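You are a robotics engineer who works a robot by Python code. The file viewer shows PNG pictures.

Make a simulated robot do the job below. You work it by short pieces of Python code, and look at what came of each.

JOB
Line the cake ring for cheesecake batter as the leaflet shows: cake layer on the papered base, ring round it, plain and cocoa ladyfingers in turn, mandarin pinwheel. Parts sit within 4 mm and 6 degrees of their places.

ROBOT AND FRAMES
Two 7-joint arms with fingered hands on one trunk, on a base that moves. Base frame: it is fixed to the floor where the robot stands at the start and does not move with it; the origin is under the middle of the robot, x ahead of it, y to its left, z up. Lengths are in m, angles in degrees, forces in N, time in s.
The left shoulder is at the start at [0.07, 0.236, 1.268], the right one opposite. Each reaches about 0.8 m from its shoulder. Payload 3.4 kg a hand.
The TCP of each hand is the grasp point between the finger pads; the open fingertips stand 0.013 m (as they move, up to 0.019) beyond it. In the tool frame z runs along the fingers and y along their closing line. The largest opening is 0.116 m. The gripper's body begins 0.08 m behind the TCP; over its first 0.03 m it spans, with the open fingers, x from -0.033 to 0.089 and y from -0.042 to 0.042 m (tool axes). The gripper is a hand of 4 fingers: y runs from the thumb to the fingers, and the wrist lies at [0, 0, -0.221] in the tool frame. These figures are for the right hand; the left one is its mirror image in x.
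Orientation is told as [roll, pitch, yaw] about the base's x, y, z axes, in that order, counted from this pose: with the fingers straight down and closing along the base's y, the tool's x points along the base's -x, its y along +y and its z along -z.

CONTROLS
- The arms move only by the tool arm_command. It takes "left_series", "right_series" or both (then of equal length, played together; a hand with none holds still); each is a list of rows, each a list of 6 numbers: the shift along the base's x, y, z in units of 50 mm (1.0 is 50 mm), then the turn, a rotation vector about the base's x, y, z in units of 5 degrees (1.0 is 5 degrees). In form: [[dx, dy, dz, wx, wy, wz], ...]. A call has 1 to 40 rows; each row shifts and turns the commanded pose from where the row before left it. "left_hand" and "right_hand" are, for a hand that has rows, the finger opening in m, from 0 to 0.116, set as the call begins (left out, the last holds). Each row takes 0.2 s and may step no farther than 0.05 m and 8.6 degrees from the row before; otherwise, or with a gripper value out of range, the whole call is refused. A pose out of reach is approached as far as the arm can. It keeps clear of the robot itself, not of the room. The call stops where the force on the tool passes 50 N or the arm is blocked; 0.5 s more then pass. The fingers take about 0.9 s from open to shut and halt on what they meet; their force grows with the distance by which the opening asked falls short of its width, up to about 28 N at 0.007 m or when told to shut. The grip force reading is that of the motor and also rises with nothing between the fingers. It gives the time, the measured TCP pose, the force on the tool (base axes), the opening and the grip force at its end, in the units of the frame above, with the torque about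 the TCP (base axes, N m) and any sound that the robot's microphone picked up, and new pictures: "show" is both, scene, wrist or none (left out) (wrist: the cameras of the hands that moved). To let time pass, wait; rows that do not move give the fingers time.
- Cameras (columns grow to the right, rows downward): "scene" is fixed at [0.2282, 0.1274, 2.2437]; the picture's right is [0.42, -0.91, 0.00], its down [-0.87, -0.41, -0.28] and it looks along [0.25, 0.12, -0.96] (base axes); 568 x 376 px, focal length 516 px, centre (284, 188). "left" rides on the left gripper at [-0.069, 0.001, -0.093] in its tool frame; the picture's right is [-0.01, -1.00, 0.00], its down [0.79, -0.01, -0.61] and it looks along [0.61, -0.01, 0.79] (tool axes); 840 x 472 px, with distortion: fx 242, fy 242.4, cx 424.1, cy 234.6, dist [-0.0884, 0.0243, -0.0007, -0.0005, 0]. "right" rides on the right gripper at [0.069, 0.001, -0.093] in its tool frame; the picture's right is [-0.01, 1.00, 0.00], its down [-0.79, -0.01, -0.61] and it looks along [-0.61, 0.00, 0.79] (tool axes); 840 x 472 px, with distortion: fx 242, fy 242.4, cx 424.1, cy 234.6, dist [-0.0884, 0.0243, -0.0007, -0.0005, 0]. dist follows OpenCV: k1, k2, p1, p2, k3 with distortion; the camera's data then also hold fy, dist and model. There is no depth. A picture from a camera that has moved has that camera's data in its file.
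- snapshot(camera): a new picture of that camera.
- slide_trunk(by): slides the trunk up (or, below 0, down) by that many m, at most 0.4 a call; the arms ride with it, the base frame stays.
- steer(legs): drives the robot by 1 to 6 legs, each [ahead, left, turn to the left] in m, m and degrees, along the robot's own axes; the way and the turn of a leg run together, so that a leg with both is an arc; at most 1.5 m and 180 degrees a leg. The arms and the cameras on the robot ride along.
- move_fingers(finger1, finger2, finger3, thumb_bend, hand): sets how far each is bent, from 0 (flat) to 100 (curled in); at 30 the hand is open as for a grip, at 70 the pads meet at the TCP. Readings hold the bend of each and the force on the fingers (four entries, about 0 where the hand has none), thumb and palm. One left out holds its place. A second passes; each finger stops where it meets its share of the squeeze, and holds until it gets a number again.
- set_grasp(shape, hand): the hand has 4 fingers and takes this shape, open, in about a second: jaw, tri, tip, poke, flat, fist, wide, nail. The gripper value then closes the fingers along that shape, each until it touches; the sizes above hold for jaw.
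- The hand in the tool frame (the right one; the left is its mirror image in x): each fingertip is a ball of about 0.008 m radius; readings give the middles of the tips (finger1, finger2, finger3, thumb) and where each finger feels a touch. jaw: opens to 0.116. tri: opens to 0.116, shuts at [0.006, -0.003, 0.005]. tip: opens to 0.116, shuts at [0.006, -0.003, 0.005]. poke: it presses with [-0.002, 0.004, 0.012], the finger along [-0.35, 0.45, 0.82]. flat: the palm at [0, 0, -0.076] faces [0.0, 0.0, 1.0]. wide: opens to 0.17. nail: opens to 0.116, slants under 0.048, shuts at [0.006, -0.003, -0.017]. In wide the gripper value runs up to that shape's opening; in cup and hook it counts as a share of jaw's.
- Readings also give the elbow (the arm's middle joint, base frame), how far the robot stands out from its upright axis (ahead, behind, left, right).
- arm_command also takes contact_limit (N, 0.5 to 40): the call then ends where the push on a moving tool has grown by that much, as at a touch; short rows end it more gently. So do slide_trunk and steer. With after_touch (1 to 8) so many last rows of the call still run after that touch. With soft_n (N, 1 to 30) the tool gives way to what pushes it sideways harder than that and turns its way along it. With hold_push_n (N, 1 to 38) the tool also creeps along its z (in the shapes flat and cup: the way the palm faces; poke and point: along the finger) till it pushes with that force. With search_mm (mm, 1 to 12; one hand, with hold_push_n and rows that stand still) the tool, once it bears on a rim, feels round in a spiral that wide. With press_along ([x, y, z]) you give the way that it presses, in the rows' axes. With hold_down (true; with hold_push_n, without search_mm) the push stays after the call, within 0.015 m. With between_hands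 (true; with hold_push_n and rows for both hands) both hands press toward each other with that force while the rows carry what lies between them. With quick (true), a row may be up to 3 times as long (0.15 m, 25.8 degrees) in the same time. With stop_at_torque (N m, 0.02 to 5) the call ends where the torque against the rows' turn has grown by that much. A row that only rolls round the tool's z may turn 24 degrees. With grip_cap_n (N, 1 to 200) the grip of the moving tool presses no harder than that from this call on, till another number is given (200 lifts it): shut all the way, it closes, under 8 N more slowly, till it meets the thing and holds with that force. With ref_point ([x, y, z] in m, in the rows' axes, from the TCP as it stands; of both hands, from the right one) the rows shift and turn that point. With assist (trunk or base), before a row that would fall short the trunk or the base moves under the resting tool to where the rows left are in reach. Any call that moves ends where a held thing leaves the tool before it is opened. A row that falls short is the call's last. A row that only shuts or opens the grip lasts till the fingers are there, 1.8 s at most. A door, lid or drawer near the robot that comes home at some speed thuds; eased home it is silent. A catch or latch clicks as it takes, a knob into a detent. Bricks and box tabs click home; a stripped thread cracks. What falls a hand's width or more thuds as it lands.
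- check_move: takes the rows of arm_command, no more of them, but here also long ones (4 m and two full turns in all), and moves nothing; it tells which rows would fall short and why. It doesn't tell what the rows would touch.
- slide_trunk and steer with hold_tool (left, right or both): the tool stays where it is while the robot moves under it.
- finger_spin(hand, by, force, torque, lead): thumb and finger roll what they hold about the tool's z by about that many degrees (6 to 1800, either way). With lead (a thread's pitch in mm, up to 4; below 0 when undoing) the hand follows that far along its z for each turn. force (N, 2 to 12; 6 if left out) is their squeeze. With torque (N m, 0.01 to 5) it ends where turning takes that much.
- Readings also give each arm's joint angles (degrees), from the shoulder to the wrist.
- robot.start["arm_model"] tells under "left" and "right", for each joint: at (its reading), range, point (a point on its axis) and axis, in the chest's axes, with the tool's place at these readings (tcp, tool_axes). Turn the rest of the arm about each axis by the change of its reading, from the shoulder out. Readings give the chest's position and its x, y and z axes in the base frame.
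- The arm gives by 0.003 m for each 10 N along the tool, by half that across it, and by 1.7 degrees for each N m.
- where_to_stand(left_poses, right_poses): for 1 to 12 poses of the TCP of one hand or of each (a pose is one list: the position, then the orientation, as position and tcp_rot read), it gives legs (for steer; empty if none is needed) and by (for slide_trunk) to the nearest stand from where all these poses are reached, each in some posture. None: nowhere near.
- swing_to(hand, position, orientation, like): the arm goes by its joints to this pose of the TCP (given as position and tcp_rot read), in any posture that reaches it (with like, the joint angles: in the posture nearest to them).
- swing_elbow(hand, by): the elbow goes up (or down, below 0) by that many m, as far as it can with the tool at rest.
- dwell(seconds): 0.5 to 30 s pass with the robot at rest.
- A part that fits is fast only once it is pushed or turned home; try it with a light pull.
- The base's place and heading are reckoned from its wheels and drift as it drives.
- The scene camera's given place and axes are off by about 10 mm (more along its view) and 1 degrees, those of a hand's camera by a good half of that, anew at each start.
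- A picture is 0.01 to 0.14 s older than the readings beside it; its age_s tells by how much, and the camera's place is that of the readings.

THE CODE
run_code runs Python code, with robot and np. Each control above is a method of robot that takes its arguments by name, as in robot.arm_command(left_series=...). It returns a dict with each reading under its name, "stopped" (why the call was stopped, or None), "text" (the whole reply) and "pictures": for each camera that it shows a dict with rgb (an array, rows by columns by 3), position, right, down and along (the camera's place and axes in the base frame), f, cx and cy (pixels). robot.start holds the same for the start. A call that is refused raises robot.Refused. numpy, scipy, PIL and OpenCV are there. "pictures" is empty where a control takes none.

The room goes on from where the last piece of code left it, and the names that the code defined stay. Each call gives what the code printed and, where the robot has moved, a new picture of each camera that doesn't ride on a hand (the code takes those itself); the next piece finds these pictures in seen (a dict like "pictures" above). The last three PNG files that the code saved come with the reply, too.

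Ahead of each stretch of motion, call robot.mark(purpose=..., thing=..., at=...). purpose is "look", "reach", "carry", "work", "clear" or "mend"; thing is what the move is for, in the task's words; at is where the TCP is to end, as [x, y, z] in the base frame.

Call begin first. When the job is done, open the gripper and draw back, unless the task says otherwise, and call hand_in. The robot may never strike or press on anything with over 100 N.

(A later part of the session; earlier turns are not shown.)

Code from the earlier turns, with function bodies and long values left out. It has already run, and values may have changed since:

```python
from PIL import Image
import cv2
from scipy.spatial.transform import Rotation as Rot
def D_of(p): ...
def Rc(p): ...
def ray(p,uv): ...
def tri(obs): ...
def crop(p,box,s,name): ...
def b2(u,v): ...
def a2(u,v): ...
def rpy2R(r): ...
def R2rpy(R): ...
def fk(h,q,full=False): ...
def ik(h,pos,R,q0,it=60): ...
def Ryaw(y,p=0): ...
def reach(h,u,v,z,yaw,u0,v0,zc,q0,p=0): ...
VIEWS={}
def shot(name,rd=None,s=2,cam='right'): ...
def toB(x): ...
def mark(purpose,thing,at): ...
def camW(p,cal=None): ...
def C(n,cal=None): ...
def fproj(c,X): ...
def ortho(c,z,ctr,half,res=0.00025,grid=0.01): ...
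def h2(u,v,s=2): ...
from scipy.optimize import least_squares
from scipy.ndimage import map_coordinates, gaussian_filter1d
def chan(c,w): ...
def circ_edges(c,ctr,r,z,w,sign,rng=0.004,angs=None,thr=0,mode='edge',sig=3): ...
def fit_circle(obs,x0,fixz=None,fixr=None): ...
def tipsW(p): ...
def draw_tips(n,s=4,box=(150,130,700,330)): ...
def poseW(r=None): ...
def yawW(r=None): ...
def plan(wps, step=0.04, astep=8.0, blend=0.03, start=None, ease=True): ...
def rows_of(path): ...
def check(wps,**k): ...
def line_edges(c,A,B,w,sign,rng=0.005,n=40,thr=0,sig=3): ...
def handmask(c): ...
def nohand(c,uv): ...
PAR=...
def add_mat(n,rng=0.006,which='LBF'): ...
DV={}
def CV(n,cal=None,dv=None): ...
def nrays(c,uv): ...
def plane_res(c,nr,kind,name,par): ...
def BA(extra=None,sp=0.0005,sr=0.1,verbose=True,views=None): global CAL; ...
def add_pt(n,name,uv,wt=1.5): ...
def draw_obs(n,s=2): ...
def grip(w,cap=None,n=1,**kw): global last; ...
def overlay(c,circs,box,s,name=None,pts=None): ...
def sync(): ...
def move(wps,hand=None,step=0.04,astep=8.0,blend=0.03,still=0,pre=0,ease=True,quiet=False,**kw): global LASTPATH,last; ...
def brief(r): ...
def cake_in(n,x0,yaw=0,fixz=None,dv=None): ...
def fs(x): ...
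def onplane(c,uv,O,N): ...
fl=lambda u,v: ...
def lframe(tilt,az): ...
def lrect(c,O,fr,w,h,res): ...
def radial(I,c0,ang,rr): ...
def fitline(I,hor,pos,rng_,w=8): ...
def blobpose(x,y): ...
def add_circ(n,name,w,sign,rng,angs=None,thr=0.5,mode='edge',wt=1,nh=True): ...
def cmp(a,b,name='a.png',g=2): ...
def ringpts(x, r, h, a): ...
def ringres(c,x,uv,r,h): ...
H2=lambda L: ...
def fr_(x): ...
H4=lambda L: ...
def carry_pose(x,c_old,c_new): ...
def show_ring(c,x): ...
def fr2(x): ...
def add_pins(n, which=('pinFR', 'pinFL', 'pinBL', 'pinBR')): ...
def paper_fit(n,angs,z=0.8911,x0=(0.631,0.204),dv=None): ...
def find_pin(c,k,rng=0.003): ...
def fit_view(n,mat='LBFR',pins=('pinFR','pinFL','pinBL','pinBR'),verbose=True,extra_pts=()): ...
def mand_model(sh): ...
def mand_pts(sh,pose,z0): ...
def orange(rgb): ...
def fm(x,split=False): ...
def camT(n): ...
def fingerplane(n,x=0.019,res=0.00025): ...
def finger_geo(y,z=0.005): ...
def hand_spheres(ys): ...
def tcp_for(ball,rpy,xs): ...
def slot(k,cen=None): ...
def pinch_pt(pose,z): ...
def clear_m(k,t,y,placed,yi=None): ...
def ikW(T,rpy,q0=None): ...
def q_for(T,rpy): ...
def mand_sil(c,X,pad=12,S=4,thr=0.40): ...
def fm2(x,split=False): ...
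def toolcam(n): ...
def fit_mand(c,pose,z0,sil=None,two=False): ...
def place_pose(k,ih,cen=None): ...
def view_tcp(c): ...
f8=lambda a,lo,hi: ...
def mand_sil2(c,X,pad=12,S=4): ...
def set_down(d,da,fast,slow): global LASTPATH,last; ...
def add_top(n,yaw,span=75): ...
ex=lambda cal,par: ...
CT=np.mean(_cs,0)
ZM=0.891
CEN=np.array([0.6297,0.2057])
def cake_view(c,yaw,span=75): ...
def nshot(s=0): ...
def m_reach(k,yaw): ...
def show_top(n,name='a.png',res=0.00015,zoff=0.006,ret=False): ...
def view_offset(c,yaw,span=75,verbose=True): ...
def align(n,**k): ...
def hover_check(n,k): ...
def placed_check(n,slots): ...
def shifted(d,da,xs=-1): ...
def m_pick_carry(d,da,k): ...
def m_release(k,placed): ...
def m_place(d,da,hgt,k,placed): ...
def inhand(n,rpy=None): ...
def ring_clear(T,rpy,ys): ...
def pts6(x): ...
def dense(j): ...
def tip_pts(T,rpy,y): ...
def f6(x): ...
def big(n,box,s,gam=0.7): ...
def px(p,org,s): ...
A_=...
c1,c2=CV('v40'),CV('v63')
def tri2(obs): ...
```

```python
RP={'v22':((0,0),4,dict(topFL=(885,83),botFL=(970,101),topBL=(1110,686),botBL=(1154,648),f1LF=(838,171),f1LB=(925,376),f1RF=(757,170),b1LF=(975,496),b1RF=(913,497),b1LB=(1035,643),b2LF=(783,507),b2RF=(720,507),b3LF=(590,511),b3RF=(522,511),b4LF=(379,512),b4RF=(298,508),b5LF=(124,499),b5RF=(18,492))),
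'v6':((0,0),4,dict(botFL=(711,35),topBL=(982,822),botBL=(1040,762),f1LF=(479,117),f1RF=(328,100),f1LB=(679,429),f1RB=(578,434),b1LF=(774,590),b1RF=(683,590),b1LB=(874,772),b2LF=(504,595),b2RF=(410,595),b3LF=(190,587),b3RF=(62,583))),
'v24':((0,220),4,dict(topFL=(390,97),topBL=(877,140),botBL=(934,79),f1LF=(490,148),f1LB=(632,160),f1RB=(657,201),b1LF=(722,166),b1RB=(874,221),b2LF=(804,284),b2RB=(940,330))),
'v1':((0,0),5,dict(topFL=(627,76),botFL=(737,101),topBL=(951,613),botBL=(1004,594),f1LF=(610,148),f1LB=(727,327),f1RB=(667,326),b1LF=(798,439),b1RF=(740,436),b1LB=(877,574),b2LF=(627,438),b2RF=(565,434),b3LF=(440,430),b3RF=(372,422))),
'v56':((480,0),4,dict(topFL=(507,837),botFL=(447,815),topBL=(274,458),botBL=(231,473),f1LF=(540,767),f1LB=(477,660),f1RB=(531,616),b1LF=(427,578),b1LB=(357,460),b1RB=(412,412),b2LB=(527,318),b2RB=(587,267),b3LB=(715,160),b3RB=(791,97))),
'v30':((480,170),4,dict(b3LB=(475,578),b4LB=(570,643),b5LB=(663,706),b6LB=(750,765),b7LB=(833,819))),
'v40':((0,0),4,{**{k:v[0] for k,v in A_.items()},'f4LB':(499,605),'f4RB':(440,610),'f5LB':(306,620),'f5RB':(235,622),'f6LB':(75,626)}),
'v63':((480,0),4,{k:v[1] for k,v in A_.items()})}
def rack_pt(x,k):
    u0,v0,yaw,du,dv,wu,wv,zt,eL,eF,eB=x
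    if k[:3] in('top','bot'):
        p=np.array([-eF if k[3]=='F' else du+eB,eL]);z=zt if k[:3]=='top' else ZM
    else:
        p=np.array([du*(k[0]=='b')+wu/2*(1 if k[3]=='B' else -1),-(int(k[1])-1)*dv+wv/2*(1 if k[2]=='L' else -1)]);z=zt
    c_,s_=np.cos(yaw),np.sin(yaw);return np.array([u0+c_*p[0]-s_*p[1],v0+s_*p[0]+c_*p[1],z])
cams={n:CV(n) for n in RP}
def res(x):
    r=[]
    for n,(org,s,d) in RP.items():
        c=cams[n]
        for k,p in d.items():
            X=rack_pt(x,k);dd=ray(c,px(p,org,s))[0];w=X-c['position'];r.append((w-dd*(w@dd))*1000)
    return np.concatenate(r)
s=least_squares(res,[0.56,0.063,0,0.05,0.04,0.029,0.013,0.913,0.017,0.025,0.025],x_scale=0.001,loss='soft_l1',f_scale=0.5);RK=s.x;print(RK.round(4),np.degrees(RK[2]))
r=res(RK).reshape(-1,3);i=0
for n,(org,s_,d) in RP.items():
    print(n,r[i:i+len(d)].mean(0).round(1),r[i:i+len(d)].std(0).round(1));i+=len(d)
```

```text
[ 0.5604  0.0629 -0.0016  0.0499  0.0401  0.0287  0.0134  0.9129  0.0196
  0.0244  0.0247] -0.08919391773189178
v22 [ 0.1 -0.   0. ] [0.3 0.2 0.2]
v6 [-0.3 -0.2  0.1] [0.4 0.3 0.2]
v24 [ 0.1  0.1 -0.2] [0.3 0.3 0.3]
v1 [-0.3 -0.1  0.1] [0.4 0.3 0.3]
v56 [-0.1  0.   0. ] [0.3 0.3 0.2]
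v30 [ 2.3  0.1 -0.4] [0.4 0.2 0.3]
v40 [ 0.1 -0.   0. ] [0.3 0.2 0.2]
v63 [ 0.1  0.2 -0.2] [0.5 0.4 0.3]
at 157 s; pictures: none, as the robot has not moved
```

```python
def pocket(row,i):  # row 'f'/'b', i 1..7
    u0,v0,yaw,du,dv=RK[:5];p=np.array([du*(row=='b'),-(i-1)*dv]);c_,s_=np.cos(yaw),np.sin(yaw);return np.array([u0+c_*p[0]-s_*p[1],v0+s_*p[0]+c_*p[1]])
_th=np.radians(np.arange(3,360,6));_ph=np.radians(np.linspace(0,90,10))
def lf_model(sh):
    # sh: half width a (x), half thickness b (y), height H, end-rounding height rz, section exponent e1, end exponent e2 ; origin: middle of the top, z up
    a,b,H,rz,e1,e2=sh;sp=lambda x,e:np.sign(x)*np.abs(x)**e
    sx,sy=sp(np.cos(_th),e1),sp(np.sin(_th),e1);out=[]
    for p in _ph:
        k=sp(np.cos(p),e2);z=-rz+rz*sp(np.sin(p),e2)
        out.append(np.c_[a*k*sx,b*k*sy,z+0*sx]);out.append(np.c_[a*k*sx,b*k*sy,-H-z+0*sx])
    return np.vstack(out)
def lf_R(p): return Rot.from_euler('xyz',p[3:6]).as_matrix()
def lf_pts(M,p): return M@lf_R(p).T+p[:3]
def nproj(c,X):
    Xc=(X-c['position'])@Rc(c);return Xc[:,:2]/Xc[:,2:3]
def n2px(c,xy):
    x,y=xy[...,0],xy[...,1];k1,k2,p1,p2,k3=D_of(c); r2=x*x+y*y; f=1+k1*r2+k2*r2*r2
    return np.stack([c['f']*(x*f+2*p1*x*y+p2*(r2+2*x*x))+c['cx'],c.get('fy',c['f'])*(y*f+p1*(r2+2*y*y)+2*p2*x*y)+c['cy']],-1)
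from scipy.spatial import ConvexHull
def contour(c,X,ds=1.5/242):
    P=nproj(c,X);h=ConvexHull(P).vertices;V=P[h];V2=np.roll(V,-1,0);L=np.linalg.norm(V2-V,axis=1);cs=np.r_[0,np.cumsum(L)]
    t=np.arange(ds/2,cs[-1],ds);i=np.searchsorted(cs,t)-1;a=((t-cs[i])/L[i])[:,None];p=V[i]*(1-a)+V2[i]*a;e=(V2-V)[i]/L[i][:,None];nn=np.c_[e[:,1],-e[:,0]]
    X3=X[h][i]*(1-a)+np.roll(X[h],-1,0)[i]*a
    return p,nn,X3
def inside(c,X,p,marg=0.0):
    eq=ConvexHull(nproj(c,X)).equations;return (p@eq[:,:2].T+eq[:,2]).max(1)<marg
def lf_edges(c,X,rng=3.0,zmin=None,occl=(),hm=None,thr=1.0):
    p,nn,X3=contour(c,X);ok=np.ones(len(p),bool)
    if zmin is not None: ok&=X3[:,2]>zmin
    for Y in occl: ok&=~inside(c,Y,p,2.5/242)
    ss=np.arange(-rng-2,rng+2.01,0.25)/242;uv=n2px(c,p[:,None,:]+ss[None,:,None]*nn[:,None,:])
    ok&=(uv[...,0].min(1)>1)&(uv[...,1].min(1)>1)&(uv[...,0].max(1)<838)&(uv[...,1].max(1)<470)&(np.linalg.norm(p,axis=1)<2.2)
    p,nn,uv,X3=p[ok],nn[ok],uv[ok],X3[ok]
    if hm is not None and len(p):
        m=uv.round().astype(int);k=~hm[m[...,1],m[...,0]].any(1);p,nn,uv,X3=p[k],nn[k],uv[k],X3[k]
    if not len(p): return np.zeros((0,2)),np.zeros((0,2))
    I=c['rgb'].astype(float);S=np.stack([map_coordinates(I[...,k],[uv[...,1],uv[...,0]],order=1) for k in range(3)],-1)
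    G=gaussian_filter1d(S,2.5,axis=1,order=1,mode='nearest')*4;g=np.linalg.norm(G,axis=-1);g2=g.copy();g2[:,:8]=0;g2[:,-8:]=0
    i=g2.argmax(1);r=np.arange(len(p));good=(i>8)&(i<len(ss)-9)&(g[r,i]>thr*5)
    d=0.5*(g[r,i-1]-g[r,i+1])/(g[r,i-1]-2*g[r,i]+g[r,i+1]-1e-9)
    e=p+nn*(ss[i]+np.clip(d,-1,1)*0.25/242)[:,None]
    return e[good],nn[good]
def sup_res(c,X,e,nn): return ((nproj(c,X)@nn.T).max(0)-(e*nn).sum(1))*242
def draw_lf(n,Xs,box,s,E=(),c=None,gam=0.7):
    c=c or CV(n);im=np.array(big(n,box,s,gam));f=lambda uv:((uv-np.array(box[:2])+0.5)*s-0.5)
    for X in Xs:
        p,nn,_=contour(c,X);p=p[np.linalg.norm(p,axis=1)<2.3]
        for q in f(n2px(c,p)): cv2.circle(im,(int(round(q[0])),int(round(q[1]))),1,(0,0,255),-1)
    for e in E:
        for q in f(n2px(c,e)): cv2.circle(im,(int(round(q[0])),int(round(q[1]))),1,(0,255,0),-1)
    return im
SH=np.array([0.013,0.0055,0.085,0.008,0.6,0.7])
M=lf_model(SH)
Xs=[lf_pts(M,np.r_[pocket(r,i),0.980,0,0,0]) for r in 'fb' for i in (1,2,3)]
Image.fromarray(draw_lf('v40',Xs,(0,0,420,300),4)).save('a.png');Image.fromarray(draw_lf('v24',Xs,(0,220,360,472),4)).save('b.png');Image.fromarray(draw_lf('v56',Xs,(480,0,840,300),4)).save('c.png')
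```

```text
at 157 s; pictures: a.png, b.png, c.png
```

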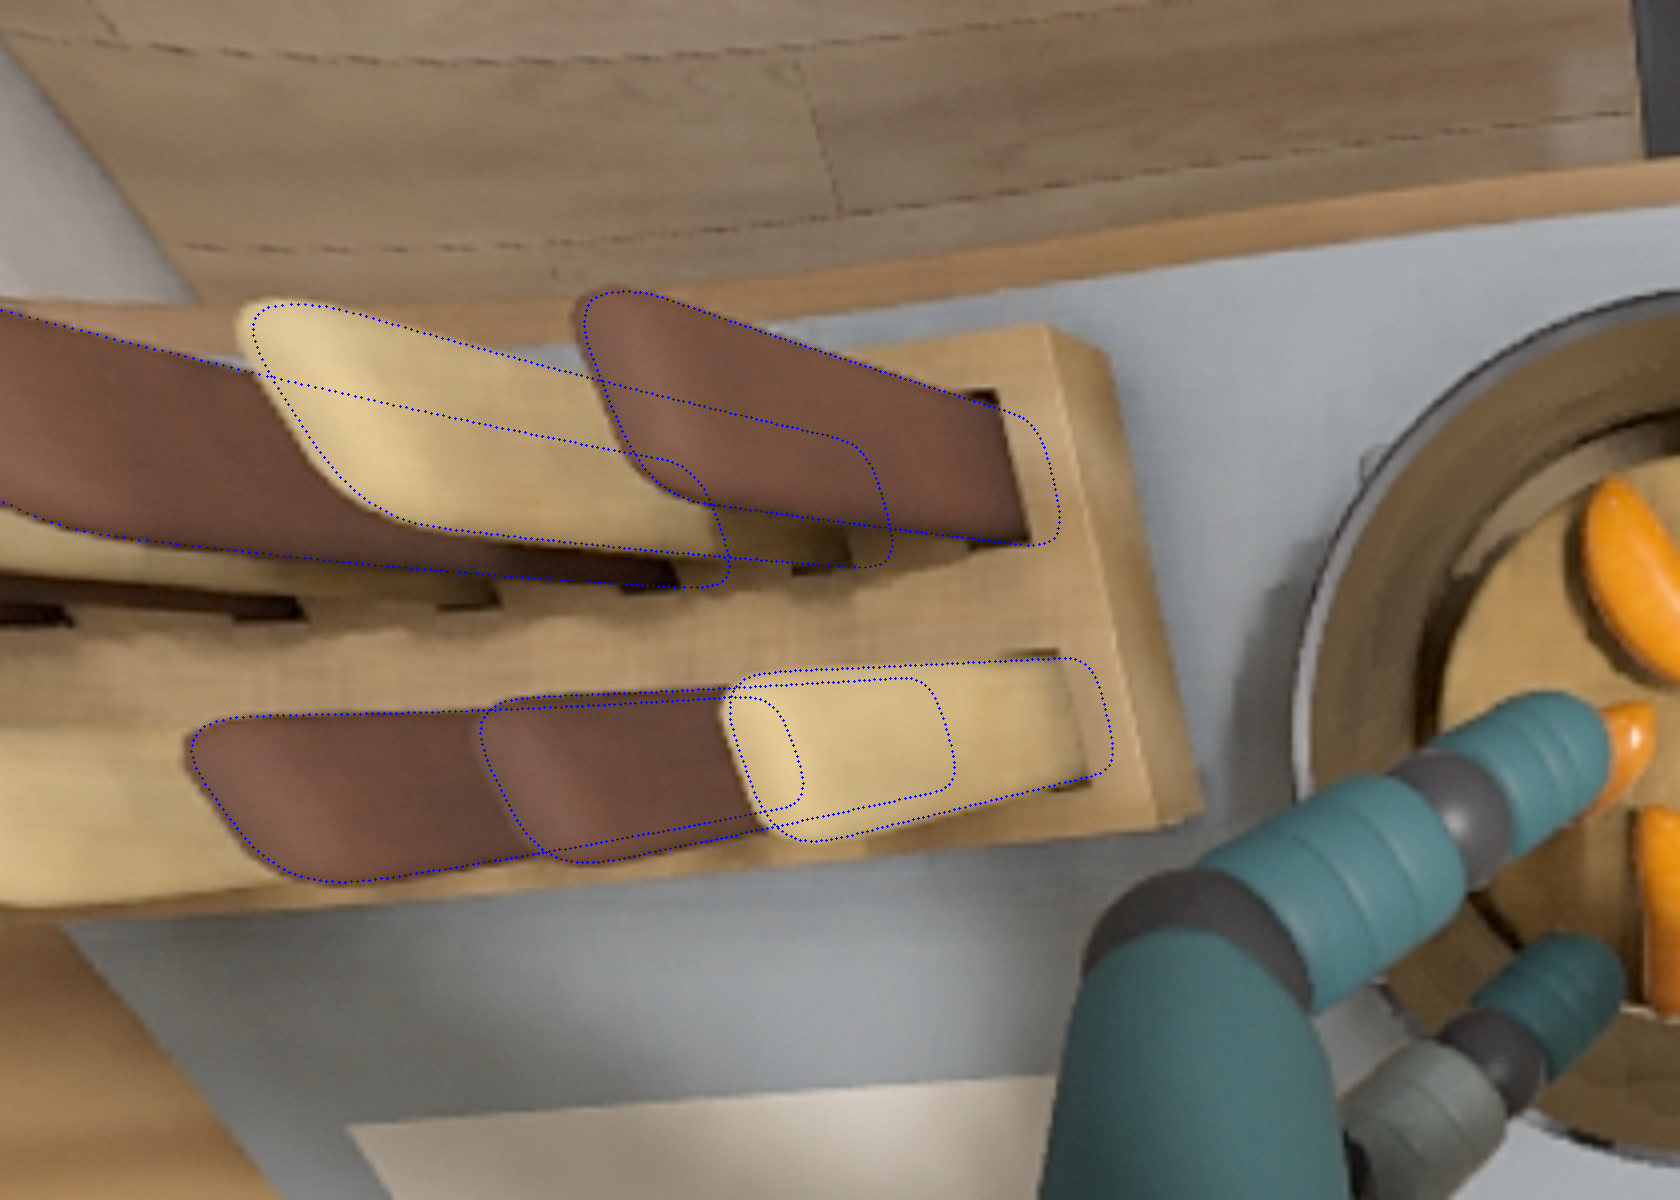

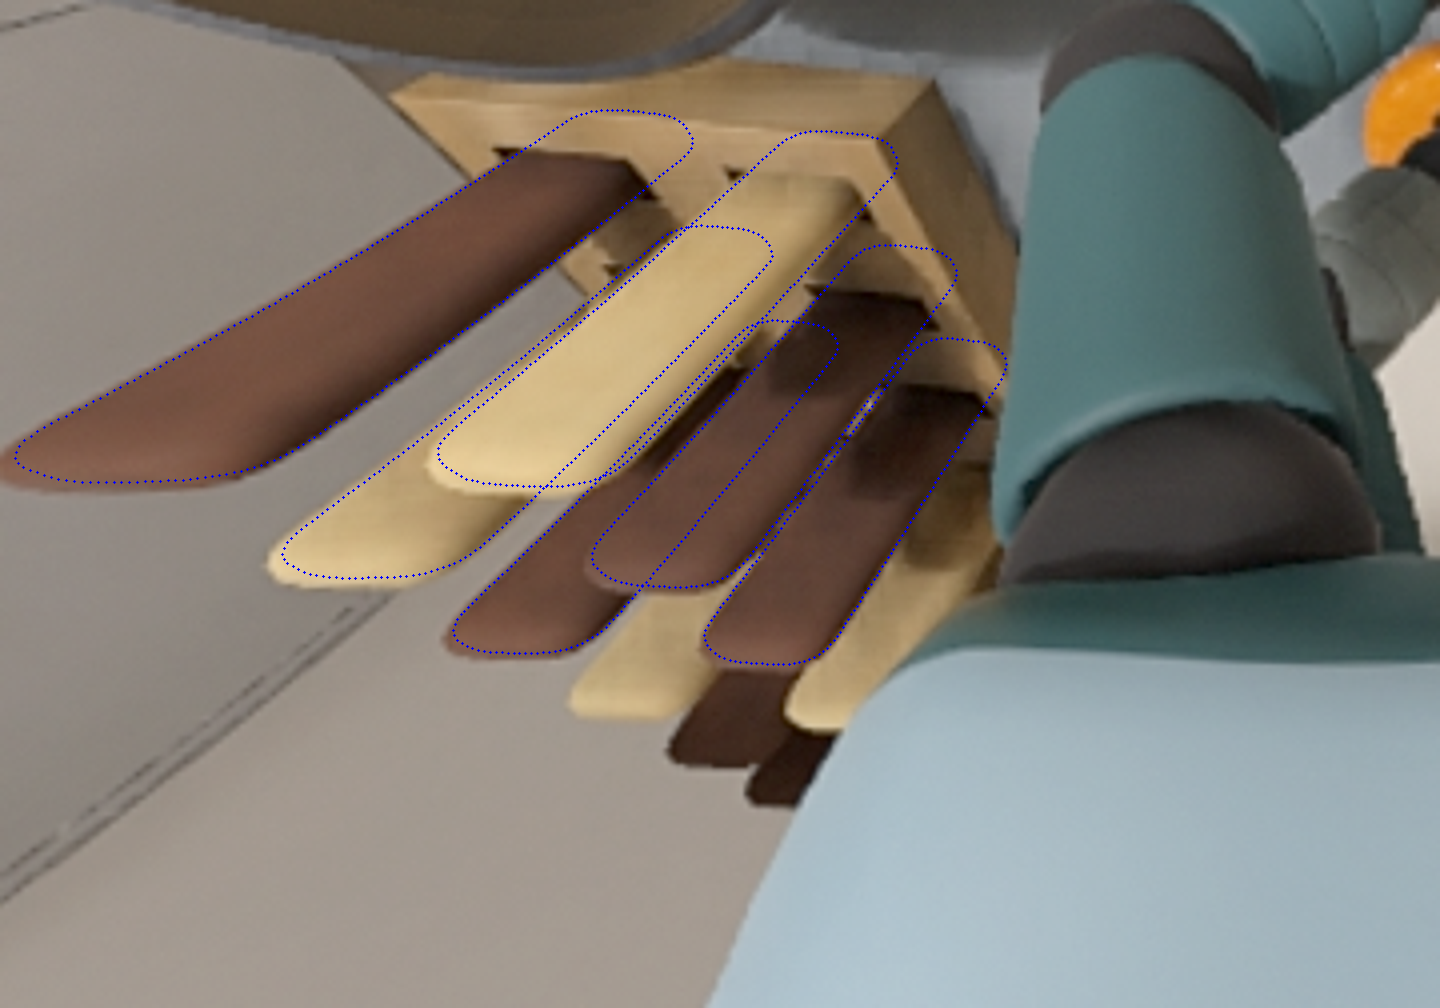

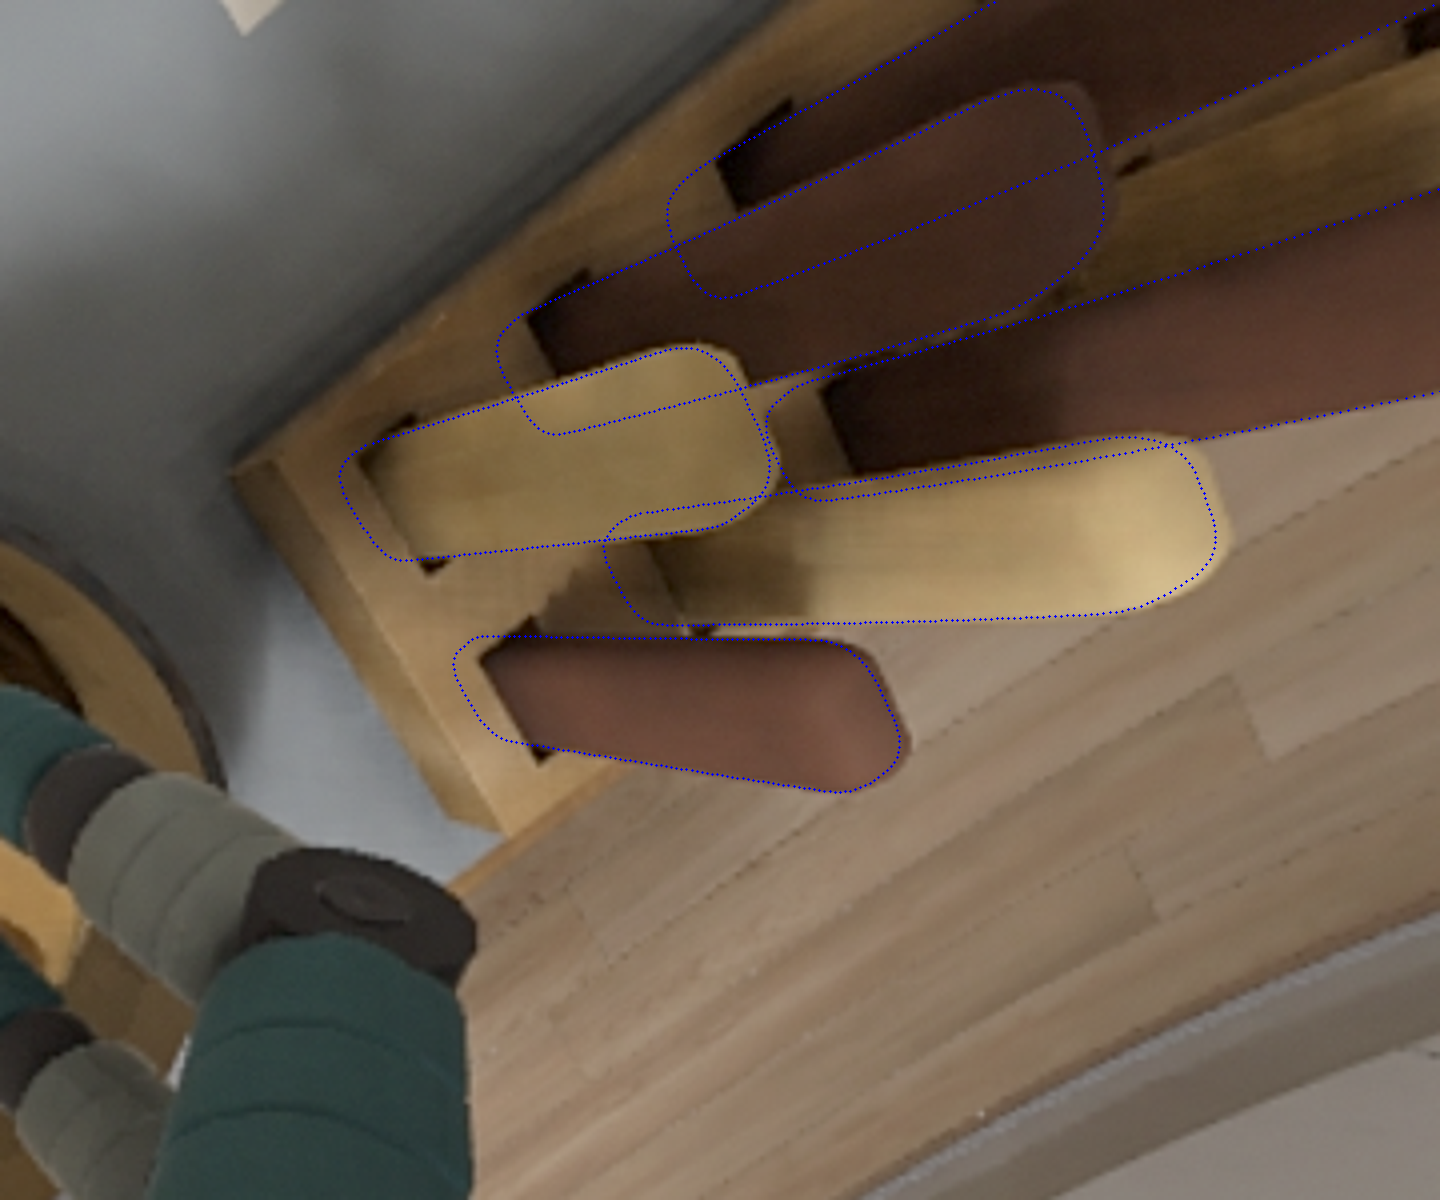

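```python
ZT=0.981
vs=['v22','v24','v40','v56','v63','v6','v1']
items=[('f',1),('b',1),('f',2),('b',2)]
x=np.r_[0.013,0.0055,0.007,0.6,0.65,0.981,np.zeros(2*len(items))]
def mk(x):
    M=lf_model([x[0],x[1],0.088,x[2],x[3],x[4]]);return {it:lf_pts(M,np.r_[pocket(*it)+x[6+2*j:8+2*j],x[5],0,0,0]) for j,it in enumerate(items)}
for it_ in range(3):
    Xs=mk(x);O=[]
    for n in vs:
        c=cams[n];od=sorted(items,key=lambda it:np.linalg.norm(pocket(*it)-c['position'][:2]))
        for j,it in enumerate(od):
            e,nn=lf_edges(c,Xs[it],rng=3 if it_==0 else 2,zmin=0.922,occl=[Xs[k] for k in od[:j]],thr=1.5)
            if len(e)>5: O.append((c,it,e,nn))
    def f(x):
        Xs=mk(x);return np.concatenate([sup_res(c,Xs[it],e,nn) for c,it,e,nn in O]+[x[6:]/0.0003])
    s=least_squares(f,x,x_scale=np.r_[[0.001]*3,0.1,0.1,[0.001]*9],loss='soft_l1',f_scale=0.4);x=s.x;print(x.round(4),np.median(np.abs(s.fun)).round(2),len(s.fun))
Xs=list(mk(x).values())
Image.fromarray(draw_lf('v22',Xs,(0,0,420,300),4)).save('a.png');Image.fromarray(draw_lf('v24',Xs,(0,220,360,472),4)).save('b.png');Image.fromarray(draw_lf('v56',Xs,(480,0,840,300),4)).save('c.png')
```

```text
[0.0134 0.0056 0.0172 0.5966 0.4134 0.981  0.0001 0.0001 0.0003 0.0002
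 0.0002 0.0002 0.0002 0.0003] 0.29 3137
[0.0135 0.0057 0.0164 0.6133 0.4285 0.9811 0.0002 0.0002 0.0003 0.0002
 0.0003 0.0003 0.0003 0.0004] 0.28 3272
[0.0135 0.0058 0.0164 0.6191 0.4278 0.9811 0.0002 0.0002 0.0003 0.0002
 0.0003 0.0004 0.0003 0.0003] 0.28 3251
at 157 s; pictures: a.png, b.png, c.png
```

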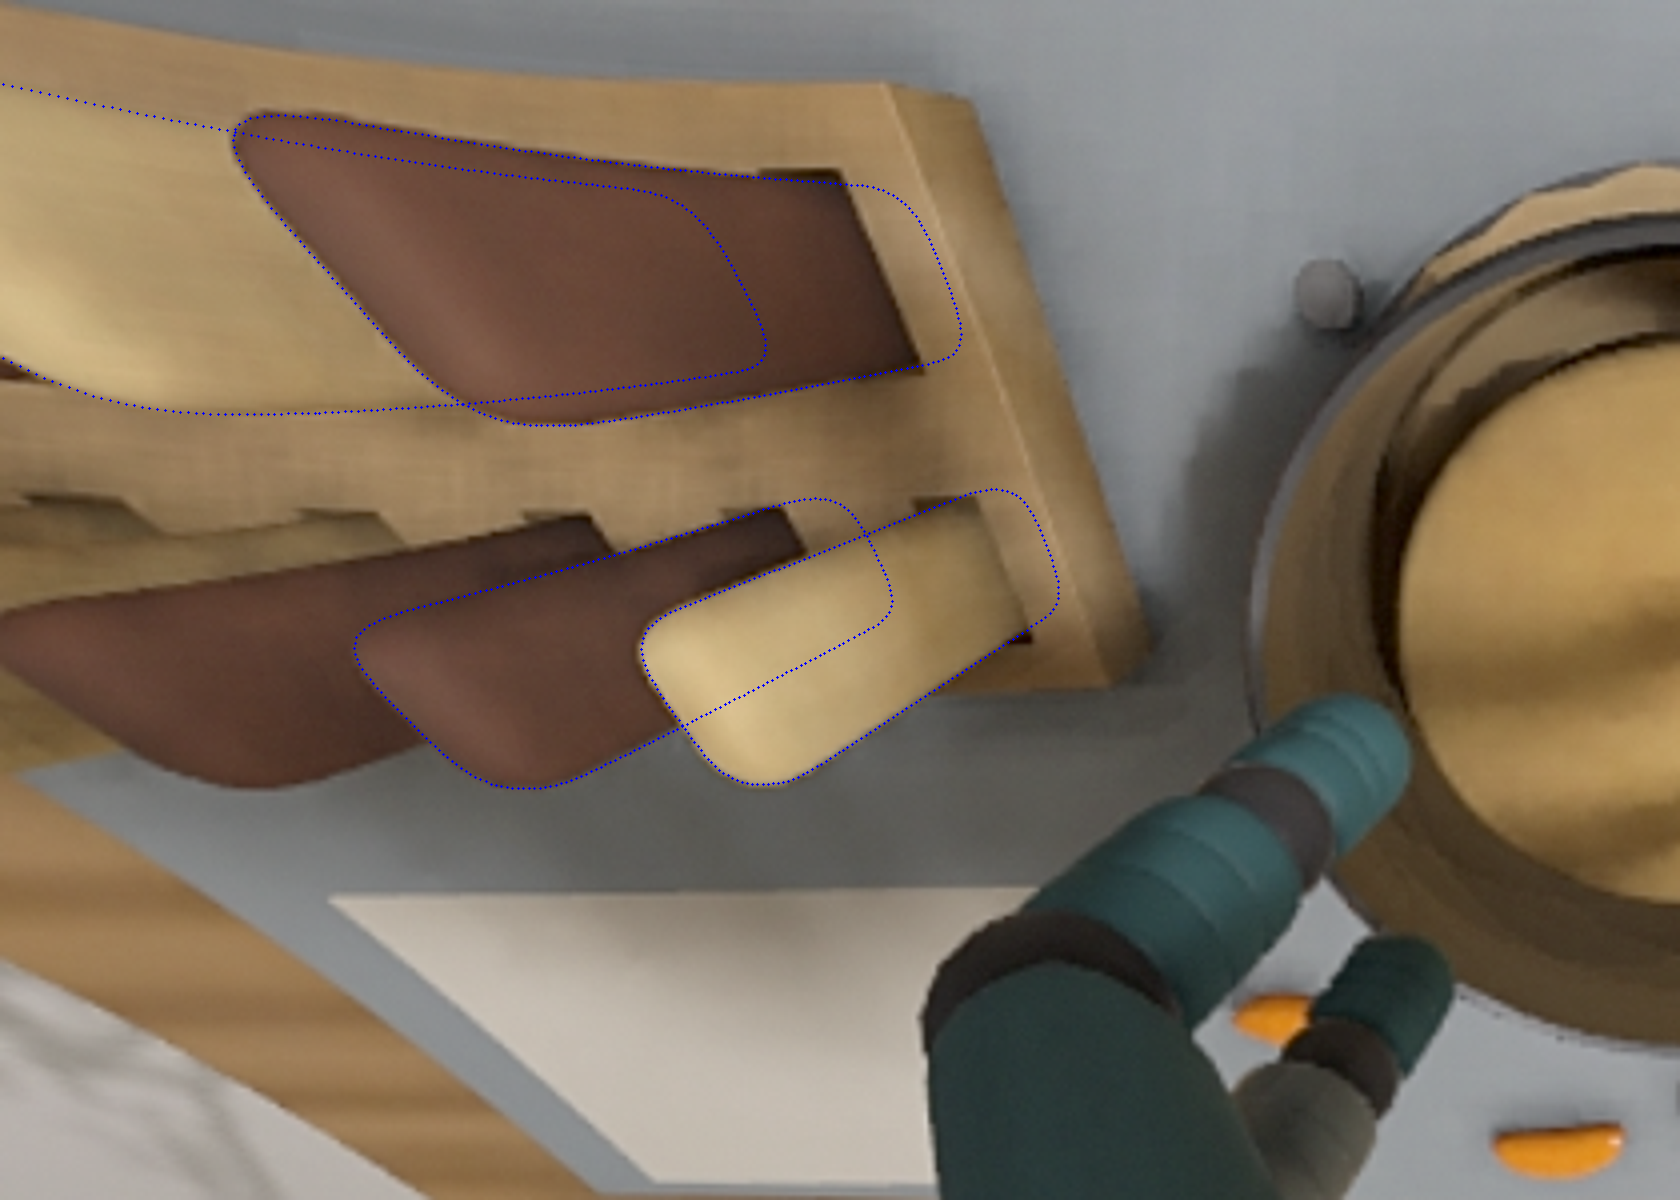

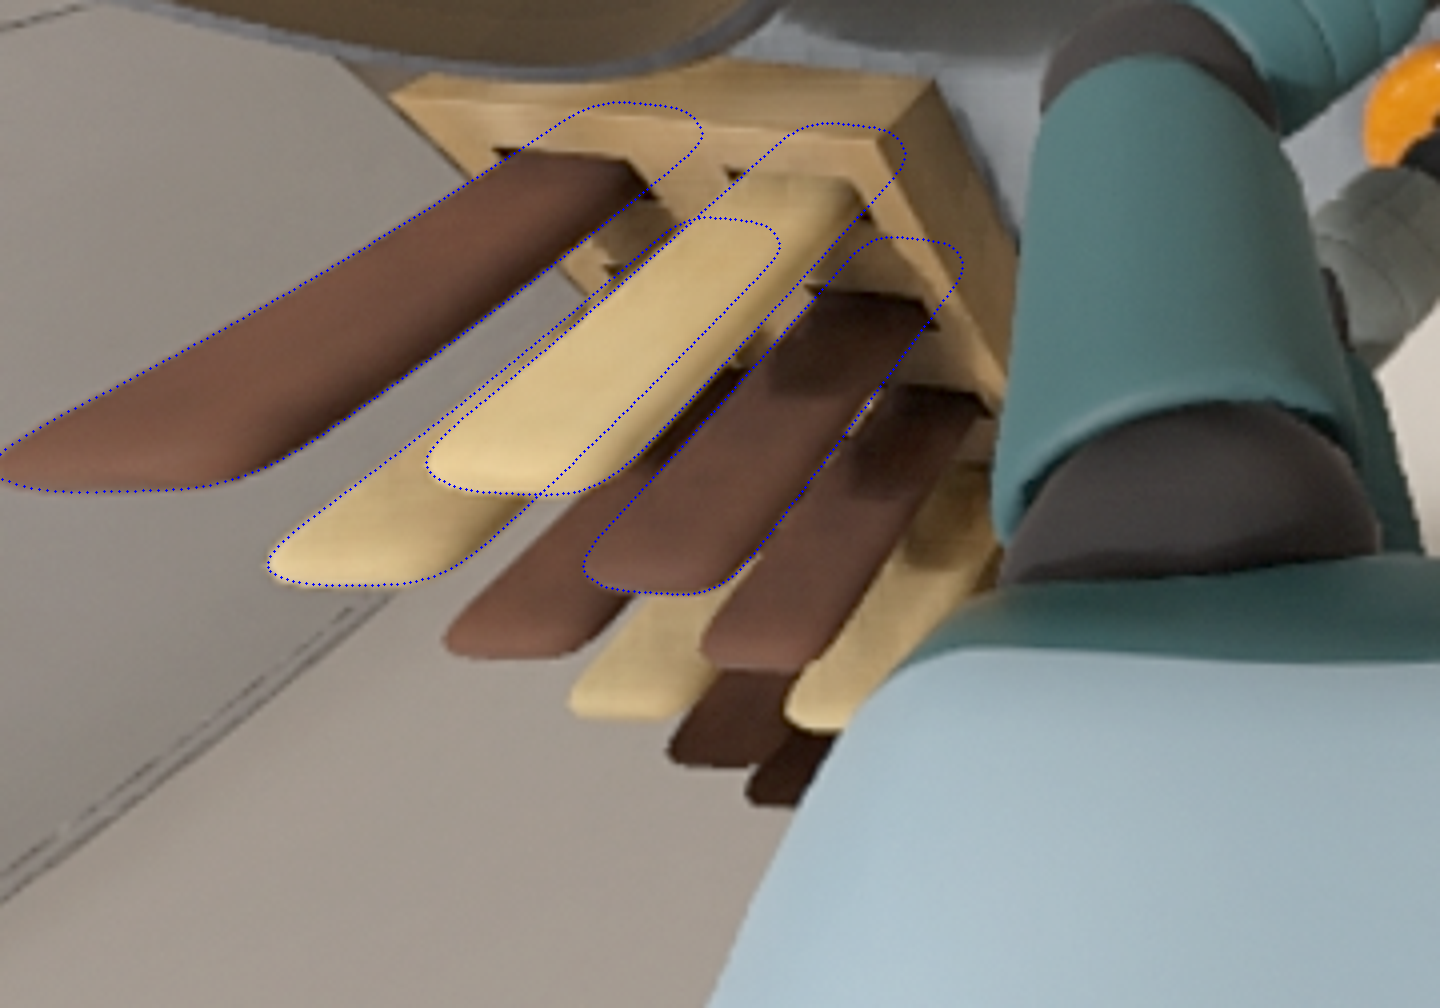

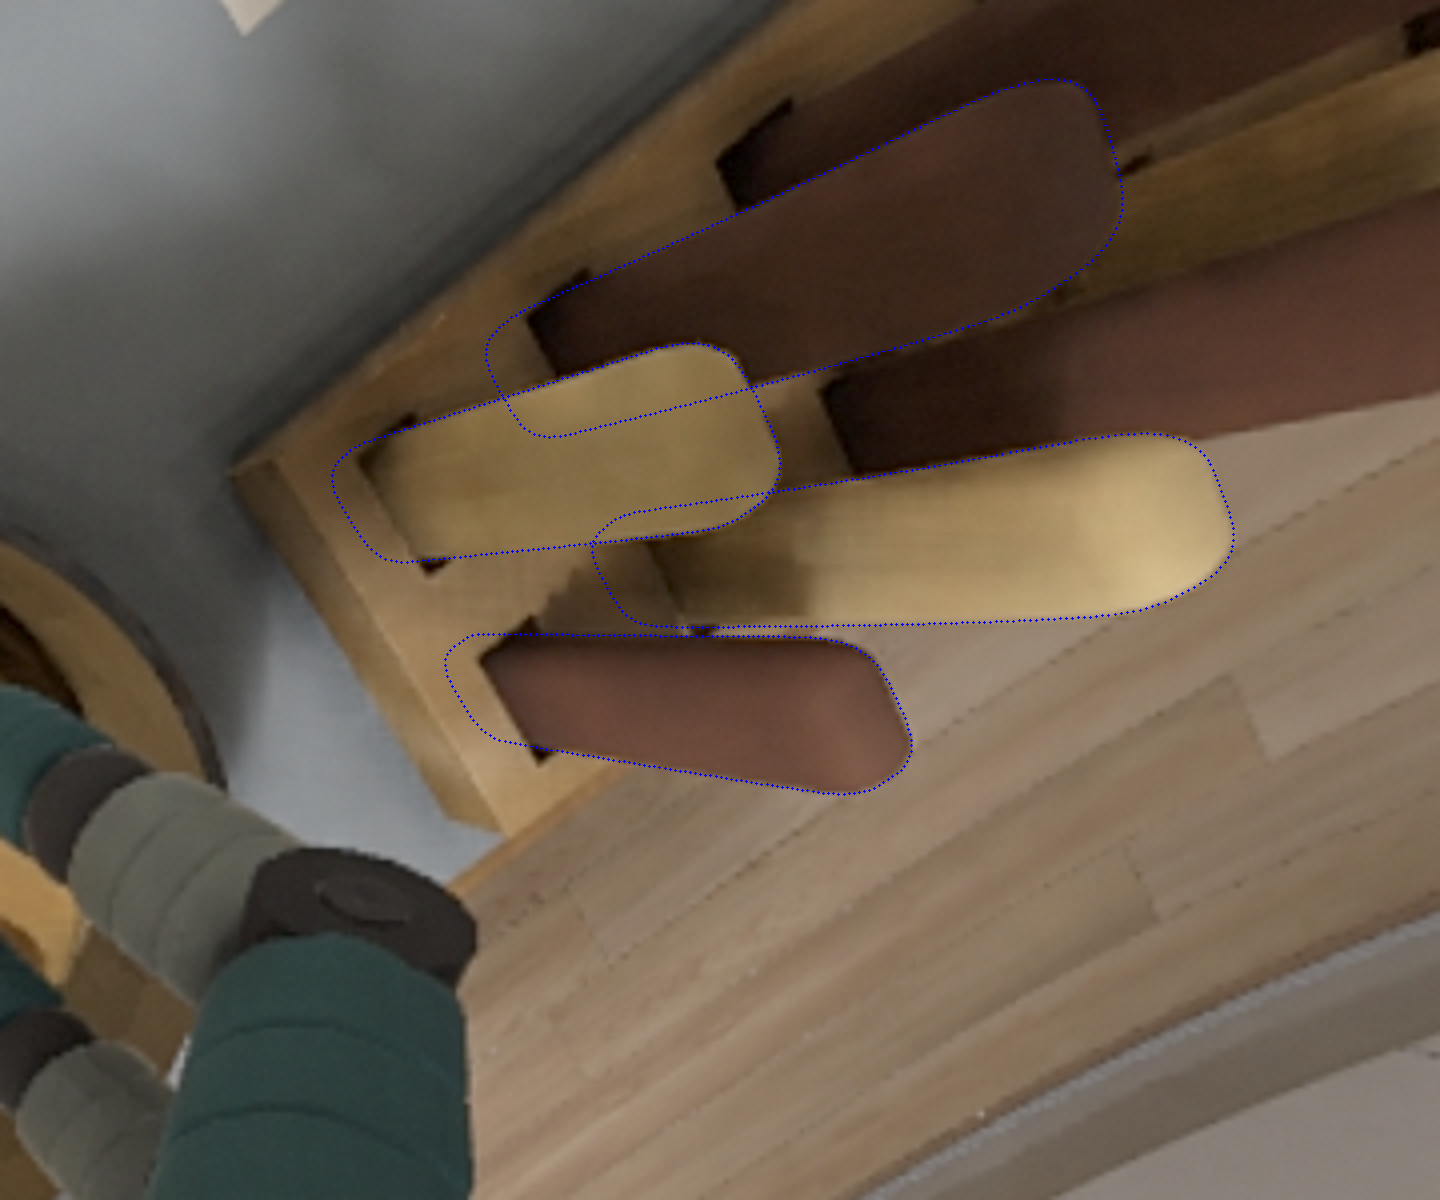

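```python
SH=np.array([0.0134,0.0057,0.090,0.0164,0.62,0.43]);ML=lf_model(SH);ZT=0.9811;ZD=0.9006
print({k:np.round(v,4) for k,v in PAR.items() if 'ring' in k or 'cake' in k})
print([j['range'] for j in robot.start['arm_model']['right']['joints']] if 'joints' in robot.start['arm_model']['right'] else robot.start['arm_model']['right'])
def lslot(k,r=0.0625):
    ph=np.radians(360/14*k);return CEN+r*np.array([np.cos(ph),np.sin(ph)])
for k in range(14):
    y=(360/14*k+90+199)%360-199;pit=-30 if k>=12 else 0
    o=[0,pit,y];print(k,round(y),[q_for(tcp_for(np.r_[lslot(k),z],o,1),o) for z in (0.981,1.085)])
for r,i,y,pit in [('b',1,0,0),('f',1,0,0),('f',3,-180,0),('b',4,-180,0),('f',6,0,0),('b',7,0,-30),('f',7,0,-30)]:
    o=[0,pit,y];print(r,i,y,[q_for(tcp_for(np.r_[pocket(r,i),z],o,1),o) for z in (0.972,1.085)])
```

```text
{'cake': array([0.5903, 0.4128, 0.055 , 0.9322]), 'cake2': array([0.6295, 0.2057, 0.0549, 0.9252]), 'ringT': array([ 0.7277, -0.0842,  0.0734,  0.9526]), 'ringB': array([ 0.7278, -0.0843,  0.0698,  0.8916]), 'ring2': array([0.6299, 0.2064, 0.0734, 0.9563])}
{'at': [82.53, 19.3, -67.18, 102.53, 87.07, -111.32, -8.82], 'range': [[-66.0, 170.0], [-23.0, 147.0], [-147.0, 147.0], [2.0, 144.0], [-164.0, 164.0], [-115.0, 115.0], [-172.0, 172.0]], 'point': [[0.0668, -0.1705, 0.0001], [0.0668, -0.2374, 0.0], [0.1436, -0.2645, -0.0099], [0.3329, -0.3028, -0.0231], [0.3749, -0.2172, 0.0111], [0.4039, -0.0273, 0.0864], [0.4041, -0.0272, 0.0314]], 'axis': [[0.0, -1.0, -0.001], [-0.1276, 0.001, -0.9918], [0.9361, -0.3304, -0.1207], [-0.0096, -0.367, 0.9302], [0.1402, 0.9205, 0.3646], [0.9883, -0.1525, 0.0049], [0.005, 0.0004, -1.0]], 'slides': [False, False, False, False, False, False, False], 'tcp': [0.405, -0.0272, -0.135], 'tool_axes': [[-1.0, -0.0008, -0.005], [-0.0008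, 1.0, 0.0004], [0.005, 0.0004, -1.0]]}
0 90 [(array([  93.,   50.,  -94.,  107.,   91.,  -88., -122.]), np.float64(0.0)), (array([ 111.,   48.,  -97.,  103.,  106.,  -95., -124.]), np.float64(0.0))]
1 116 [(array([  93.,   47.,  -94.,  110.,   92.,  -88., -143.]), np.float64(0.0)), (array([ 109.,   45.,  -94.,  106.,  106.,  -95., -145.]), np.float64(0.0))]
2 141 [(array([  94.,   47.,  -94.,  115.,   92.,  -88., -163.]), np.float64(0.0)), (array([ 106.,   45.,  -89.,  111.,  105.,  -97., -164.]), np.float64(0.0))]
3 -193 [(array([ 94.,  48., -94., 121.,  91., -88., 171.]), np.float64(0.0264)), (array([ 130.,   44., -113.,  117.,  117.,  -83.,  169.]), np.float64(0.0))]
4 -167 [(array([ 94.,  52., -94., 128.,  91., -88., 153.]), np.float64(0.0)), (array([ 120.,   50., -101.,  124.,  112.,  -90.,  149.]), np.float64(0.0))]
5 -141 [(array([ 93.,  59., -93., 134.,  91., -89., 127.]), np.float64(0.0)), (array([116.,  57., -95., 130., 111., -94., 125.]), np.float64(0.0))]
6 -116 [(array([ 90.,  66., -90., 138.,  90., -90.,  98.]), np.float64(0.0)), (array([114.,  64., -92., 133., 111., -97.,  97.]), np.float64(0.0))]
7 -90 [(array([ 88.,  72., -88., 138.,  90., -91.,  66.]), np.float64(0.0)), (array([112.,  70., -90., 134., 110., -99.,  66.]), np.float64(0.0))]
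8 -64 [(array([ 86.,  76., -86., 135.,  89., -91.,  34.]), np.float64(0.0)), (array([ 110.,   73.,  -90.,  131.,  108., -101.,   34.]), np.float64(0.0))]
9 -39 [(array([ 86.,  75., -86., 129.,  89., -91.,   3.]), np.float64(0.0)), (array([ 110.,   73.,  -92.,  125.,  106., -101.,    3.]), np.float64(0.0))]
10 -13 [(array([ 88.,  72., -88., 122.,  90., -91., -26.]), np.float64(0.0)), (array([ 111.,   69.,  -94.,  118.,  104., -100.,  -27.]), np.float64(0.0))]
11 13 [(array([ 90.,  66., -90., 116.,  90., -90., -53.]), np.float64(0.0)), (array([112.,  64., -97., 112., 104., -98., -54.]), np.float64(0.0))]
12 39 [(array([ 72.,  85., -76., 130.,  83., -58., -83.]), np.float64(0.0)), (array([ 86.,  83., -69., 127.,  96., -74., -83.]), np.float64(0.0))]
13 64 [(array([  70.,   76.,  -72.,  118.,   98.,  -63., -116.]), np.float64(0.0)), (array([  83.,   74.,  -67.,  116.,  107.,  -78., -112.]), np.float64(0.0))]
b 1 0 [(array([ 81.,  83., -82., 119.,  88., -89., -53.]), np.float64(0.0)), (array([ 105.,   80.,  -87.,  116.,  100., -105.,  -53.]), np.float64(0.0))]
f 1 0 [(array([ 76.,  93., -78., 131.,  89., -88., -52.]), np.float64(0.0)), (array([  94.,   89.,  -73.,  126.,  103., -107.,  -50.]), np.float64(0.0))]
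f 3 -180 [(array([ 70., 109., -75., 129.,  92., -83., 110.]), np.float64(0.0)), (array([ 63., 110., -47., 125., 107., -98., 110.]), np.float64(0.0))]
b 4 -180 [(array([ 73., 100., -76., 113.,  91., -86., 104.]), np.float64(0.0)), (array([  77.,   97.,  -59.,  109.,   98., -106.,  104.]), np.float64(0.0))]
f 6 0 [(array([ 71., 103., -77., 101.,  93., -85., -92.]), np.float64(0.0)), (array([  68.,  101.,  -54.,   97.,   96., -104.,  -92.]), np.float64(0.0))]
b 7 0 [(array([  79.,  114.,  -88.,  102.,  100.,  -52., -105.]), np.float64(0.0)), (array([  88.,  112.,  -74.,  100.,   99.,  -74., -102.]), np.float64(0.0))]
f 7 0 [(array([  82.,  124.,  -91.,  108.,  101.,  -52., -109.]), np.float64(0.0)), (array([  91.,  122.,  -76.,  106.,  101.,  -75., -105.]), np.float64(0.0))]
at 157 s; pictures: none, as the robot has not moved
```

```python
RACK={('b',1):'P',('b',2):'C',('b',3):'C',('b',4):'P',('b',5):'P',('b',6):'P',('b',7):'P',('f',1):'C',('f',2):'P',('f',3):'C',('f',4):'P',('f',5):'C',('f',6):'C',('f',7):'C'}
RING={}
DEPTH=0.009
def rack_xy(it): return pocket(*it)+[0.0002,0.0003]
def rack_X(it): return lf_pts(ML,np.r_[rack_xy(it),ZT,0,0,RK[2]])
def geomask(n,grow=0.0025):
    c=camT(n);H=hand_spheres(np.abs(VIEWS[n]['tips'][:,1]));m=np.zeros((472,840),np.uint8)
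    a=np.linspace(0,2*np.pi,12,endpoint=False)
    for h in H:
        d=h[:3]-CT;L=np.linalg.norm(d);d/=L;e1=np.cross(d,[0,1,0.]);e1/=np.linalg.norm(e1);e2=np.cross(d,e1);r=h[3]+grow+(0.003 if h[3]>0.0085 else 0)
        X=h[:3]+r*(np.cos(a)[:,None]*e1+np.sin(a)[:,None]*e2);cv2.fillConvexPoly(m,fproj(c,X).round().astype(np.int32),1)
    m[350:,170:670]=1
    return m>0
def shiftcam(c,o):
    c=dict(c);c['position']=c['position']+o[:3]
    if len(o)>3:
        R=Rot.from_rotvec(o[3:]).as_matrix()
        for k in('right','down','along'): c[k]=R@c[k]
    return c
def rack_fit(n,tg,save='a.png'):
    DV[n]=np.zeros(6);c0=CV(n);hm=geomask(n)
    its=sorted(RACK,key=lambda it:np.linalg.norm(rack_xy(it)-rack_xy(tg)))[:6];its=sorted(its,key=lambda it:np.linalg.norm(rack_xy(it)-c0['position'][:2]));Xs={it:rack_X(it) for it in its}
    its=[it for it in its if ((Xs[it]-c0['position'])@c0['along']).min()>0.02]
    o=np.zeros(3)
    for rng in (7,4,2):
        c=shiftcam(c0,o);O=[]
        for j,it in enumerate(its):
            e,nn=lf_edges(c,Xs[it],rng=rng,zmin=0.935,occl=[Xs[k] for k in its[:j]],hm=hm,thr=1.0)
            if len(e)>5: O.append((it,e,nn))
        f=lambda o:np.concatenate([sup_res(shiftcam(c0,o),Xs[it],e,nn)*(1 if it==tg else 0.7) for it,e,nn in O]+[o/0.001])
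        s=least_squares(f,o,x_scale=0.001,loss='cauchy',f_scale=rng/4);o=s.x
    DV[n][3:]=o;c=CV(n);T,Rt=view_tcp(c);ball=T+Rt@[0.019,0,0.005]
    # the target alone
    et=[(e,nn) for it,e,nn in O if it==tg];dt=np.zeros(2)
    if et:
        s2=least_squares(lambda d:np.r_[sup_res(c,Xs[tg]+[d[0],d[1],0],*et[0]),d/0.001],dt,x_scale=0.001,loss='cauchy',f_scale=0.5);dt=s2.x
    goal=np.r_[rack_xy(tg)+dt,ZT-DEPTH];d=goal-ball
    print(n,'cam off',(o*1000).round(1),'res',np.median(np.abs(s.fun)).round(2),[(it,len(e)) for it,e,nn in O],'target off',(dt*1000).round(1),'| to go mm',(d*1000).round(1),'rpy',R2rpy(Rt).round(1))
    if save: Image.fromarray(draw_lf(n,[Xs[it] for it in its],(200,0,640,360),3,E=[e for it,e,nn in O])).save(save)
    return d,R2rpy(Rt)
tg=('b',2);o=np.array([0,0,0.]);Hh=tcp_for(np.r_[rack_xy(tg),ZT+0.020],o,1)
mark('reach','cocoa ladyfinger',tcp_for(np.r_[rack_xy(tg),ZT-DEPTH],o,1))
move([([0.63,0.175,1.035],[0,14,100]),(Hh+[0,0.004,0.026],[0,2,12]),(Hh,o)],step=0.04,astep=8.4,blend=[0.03,0.02])
n=nshot();d,rp=rack_fit(n,tg)
```

```text
rows 18 err mm [ 1.1 -0.6  0. ]
t 161.6 stop None | pos [0.6305 0.0224 1.0061] rpy [-0.5  0.1 -0. ] F [ 0.2  0.3 -0.1] T [-0.01  0.   -0.03] gap 0.018 gf 0.1 [0.1, 0.0, 0.0, 0.1, 0.1, 0.1] q [ 96.  87. -92. 116.  91. -94. -61.]
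v64 cam off [-1.4  0.6  0.1] res 0.33 [(('f', 2), 95), (('f', 1), 89), (('f', 3), 88), (('b', 2), 69), (('b', 1), 49), (('b', 3), 38)] target off [ 0.  -0.5] | to go mm [ -0.3   0.4 -29.8] rpy [-0.4  0.  -0. ]
at 162 s; pictures: scene, a.png
```

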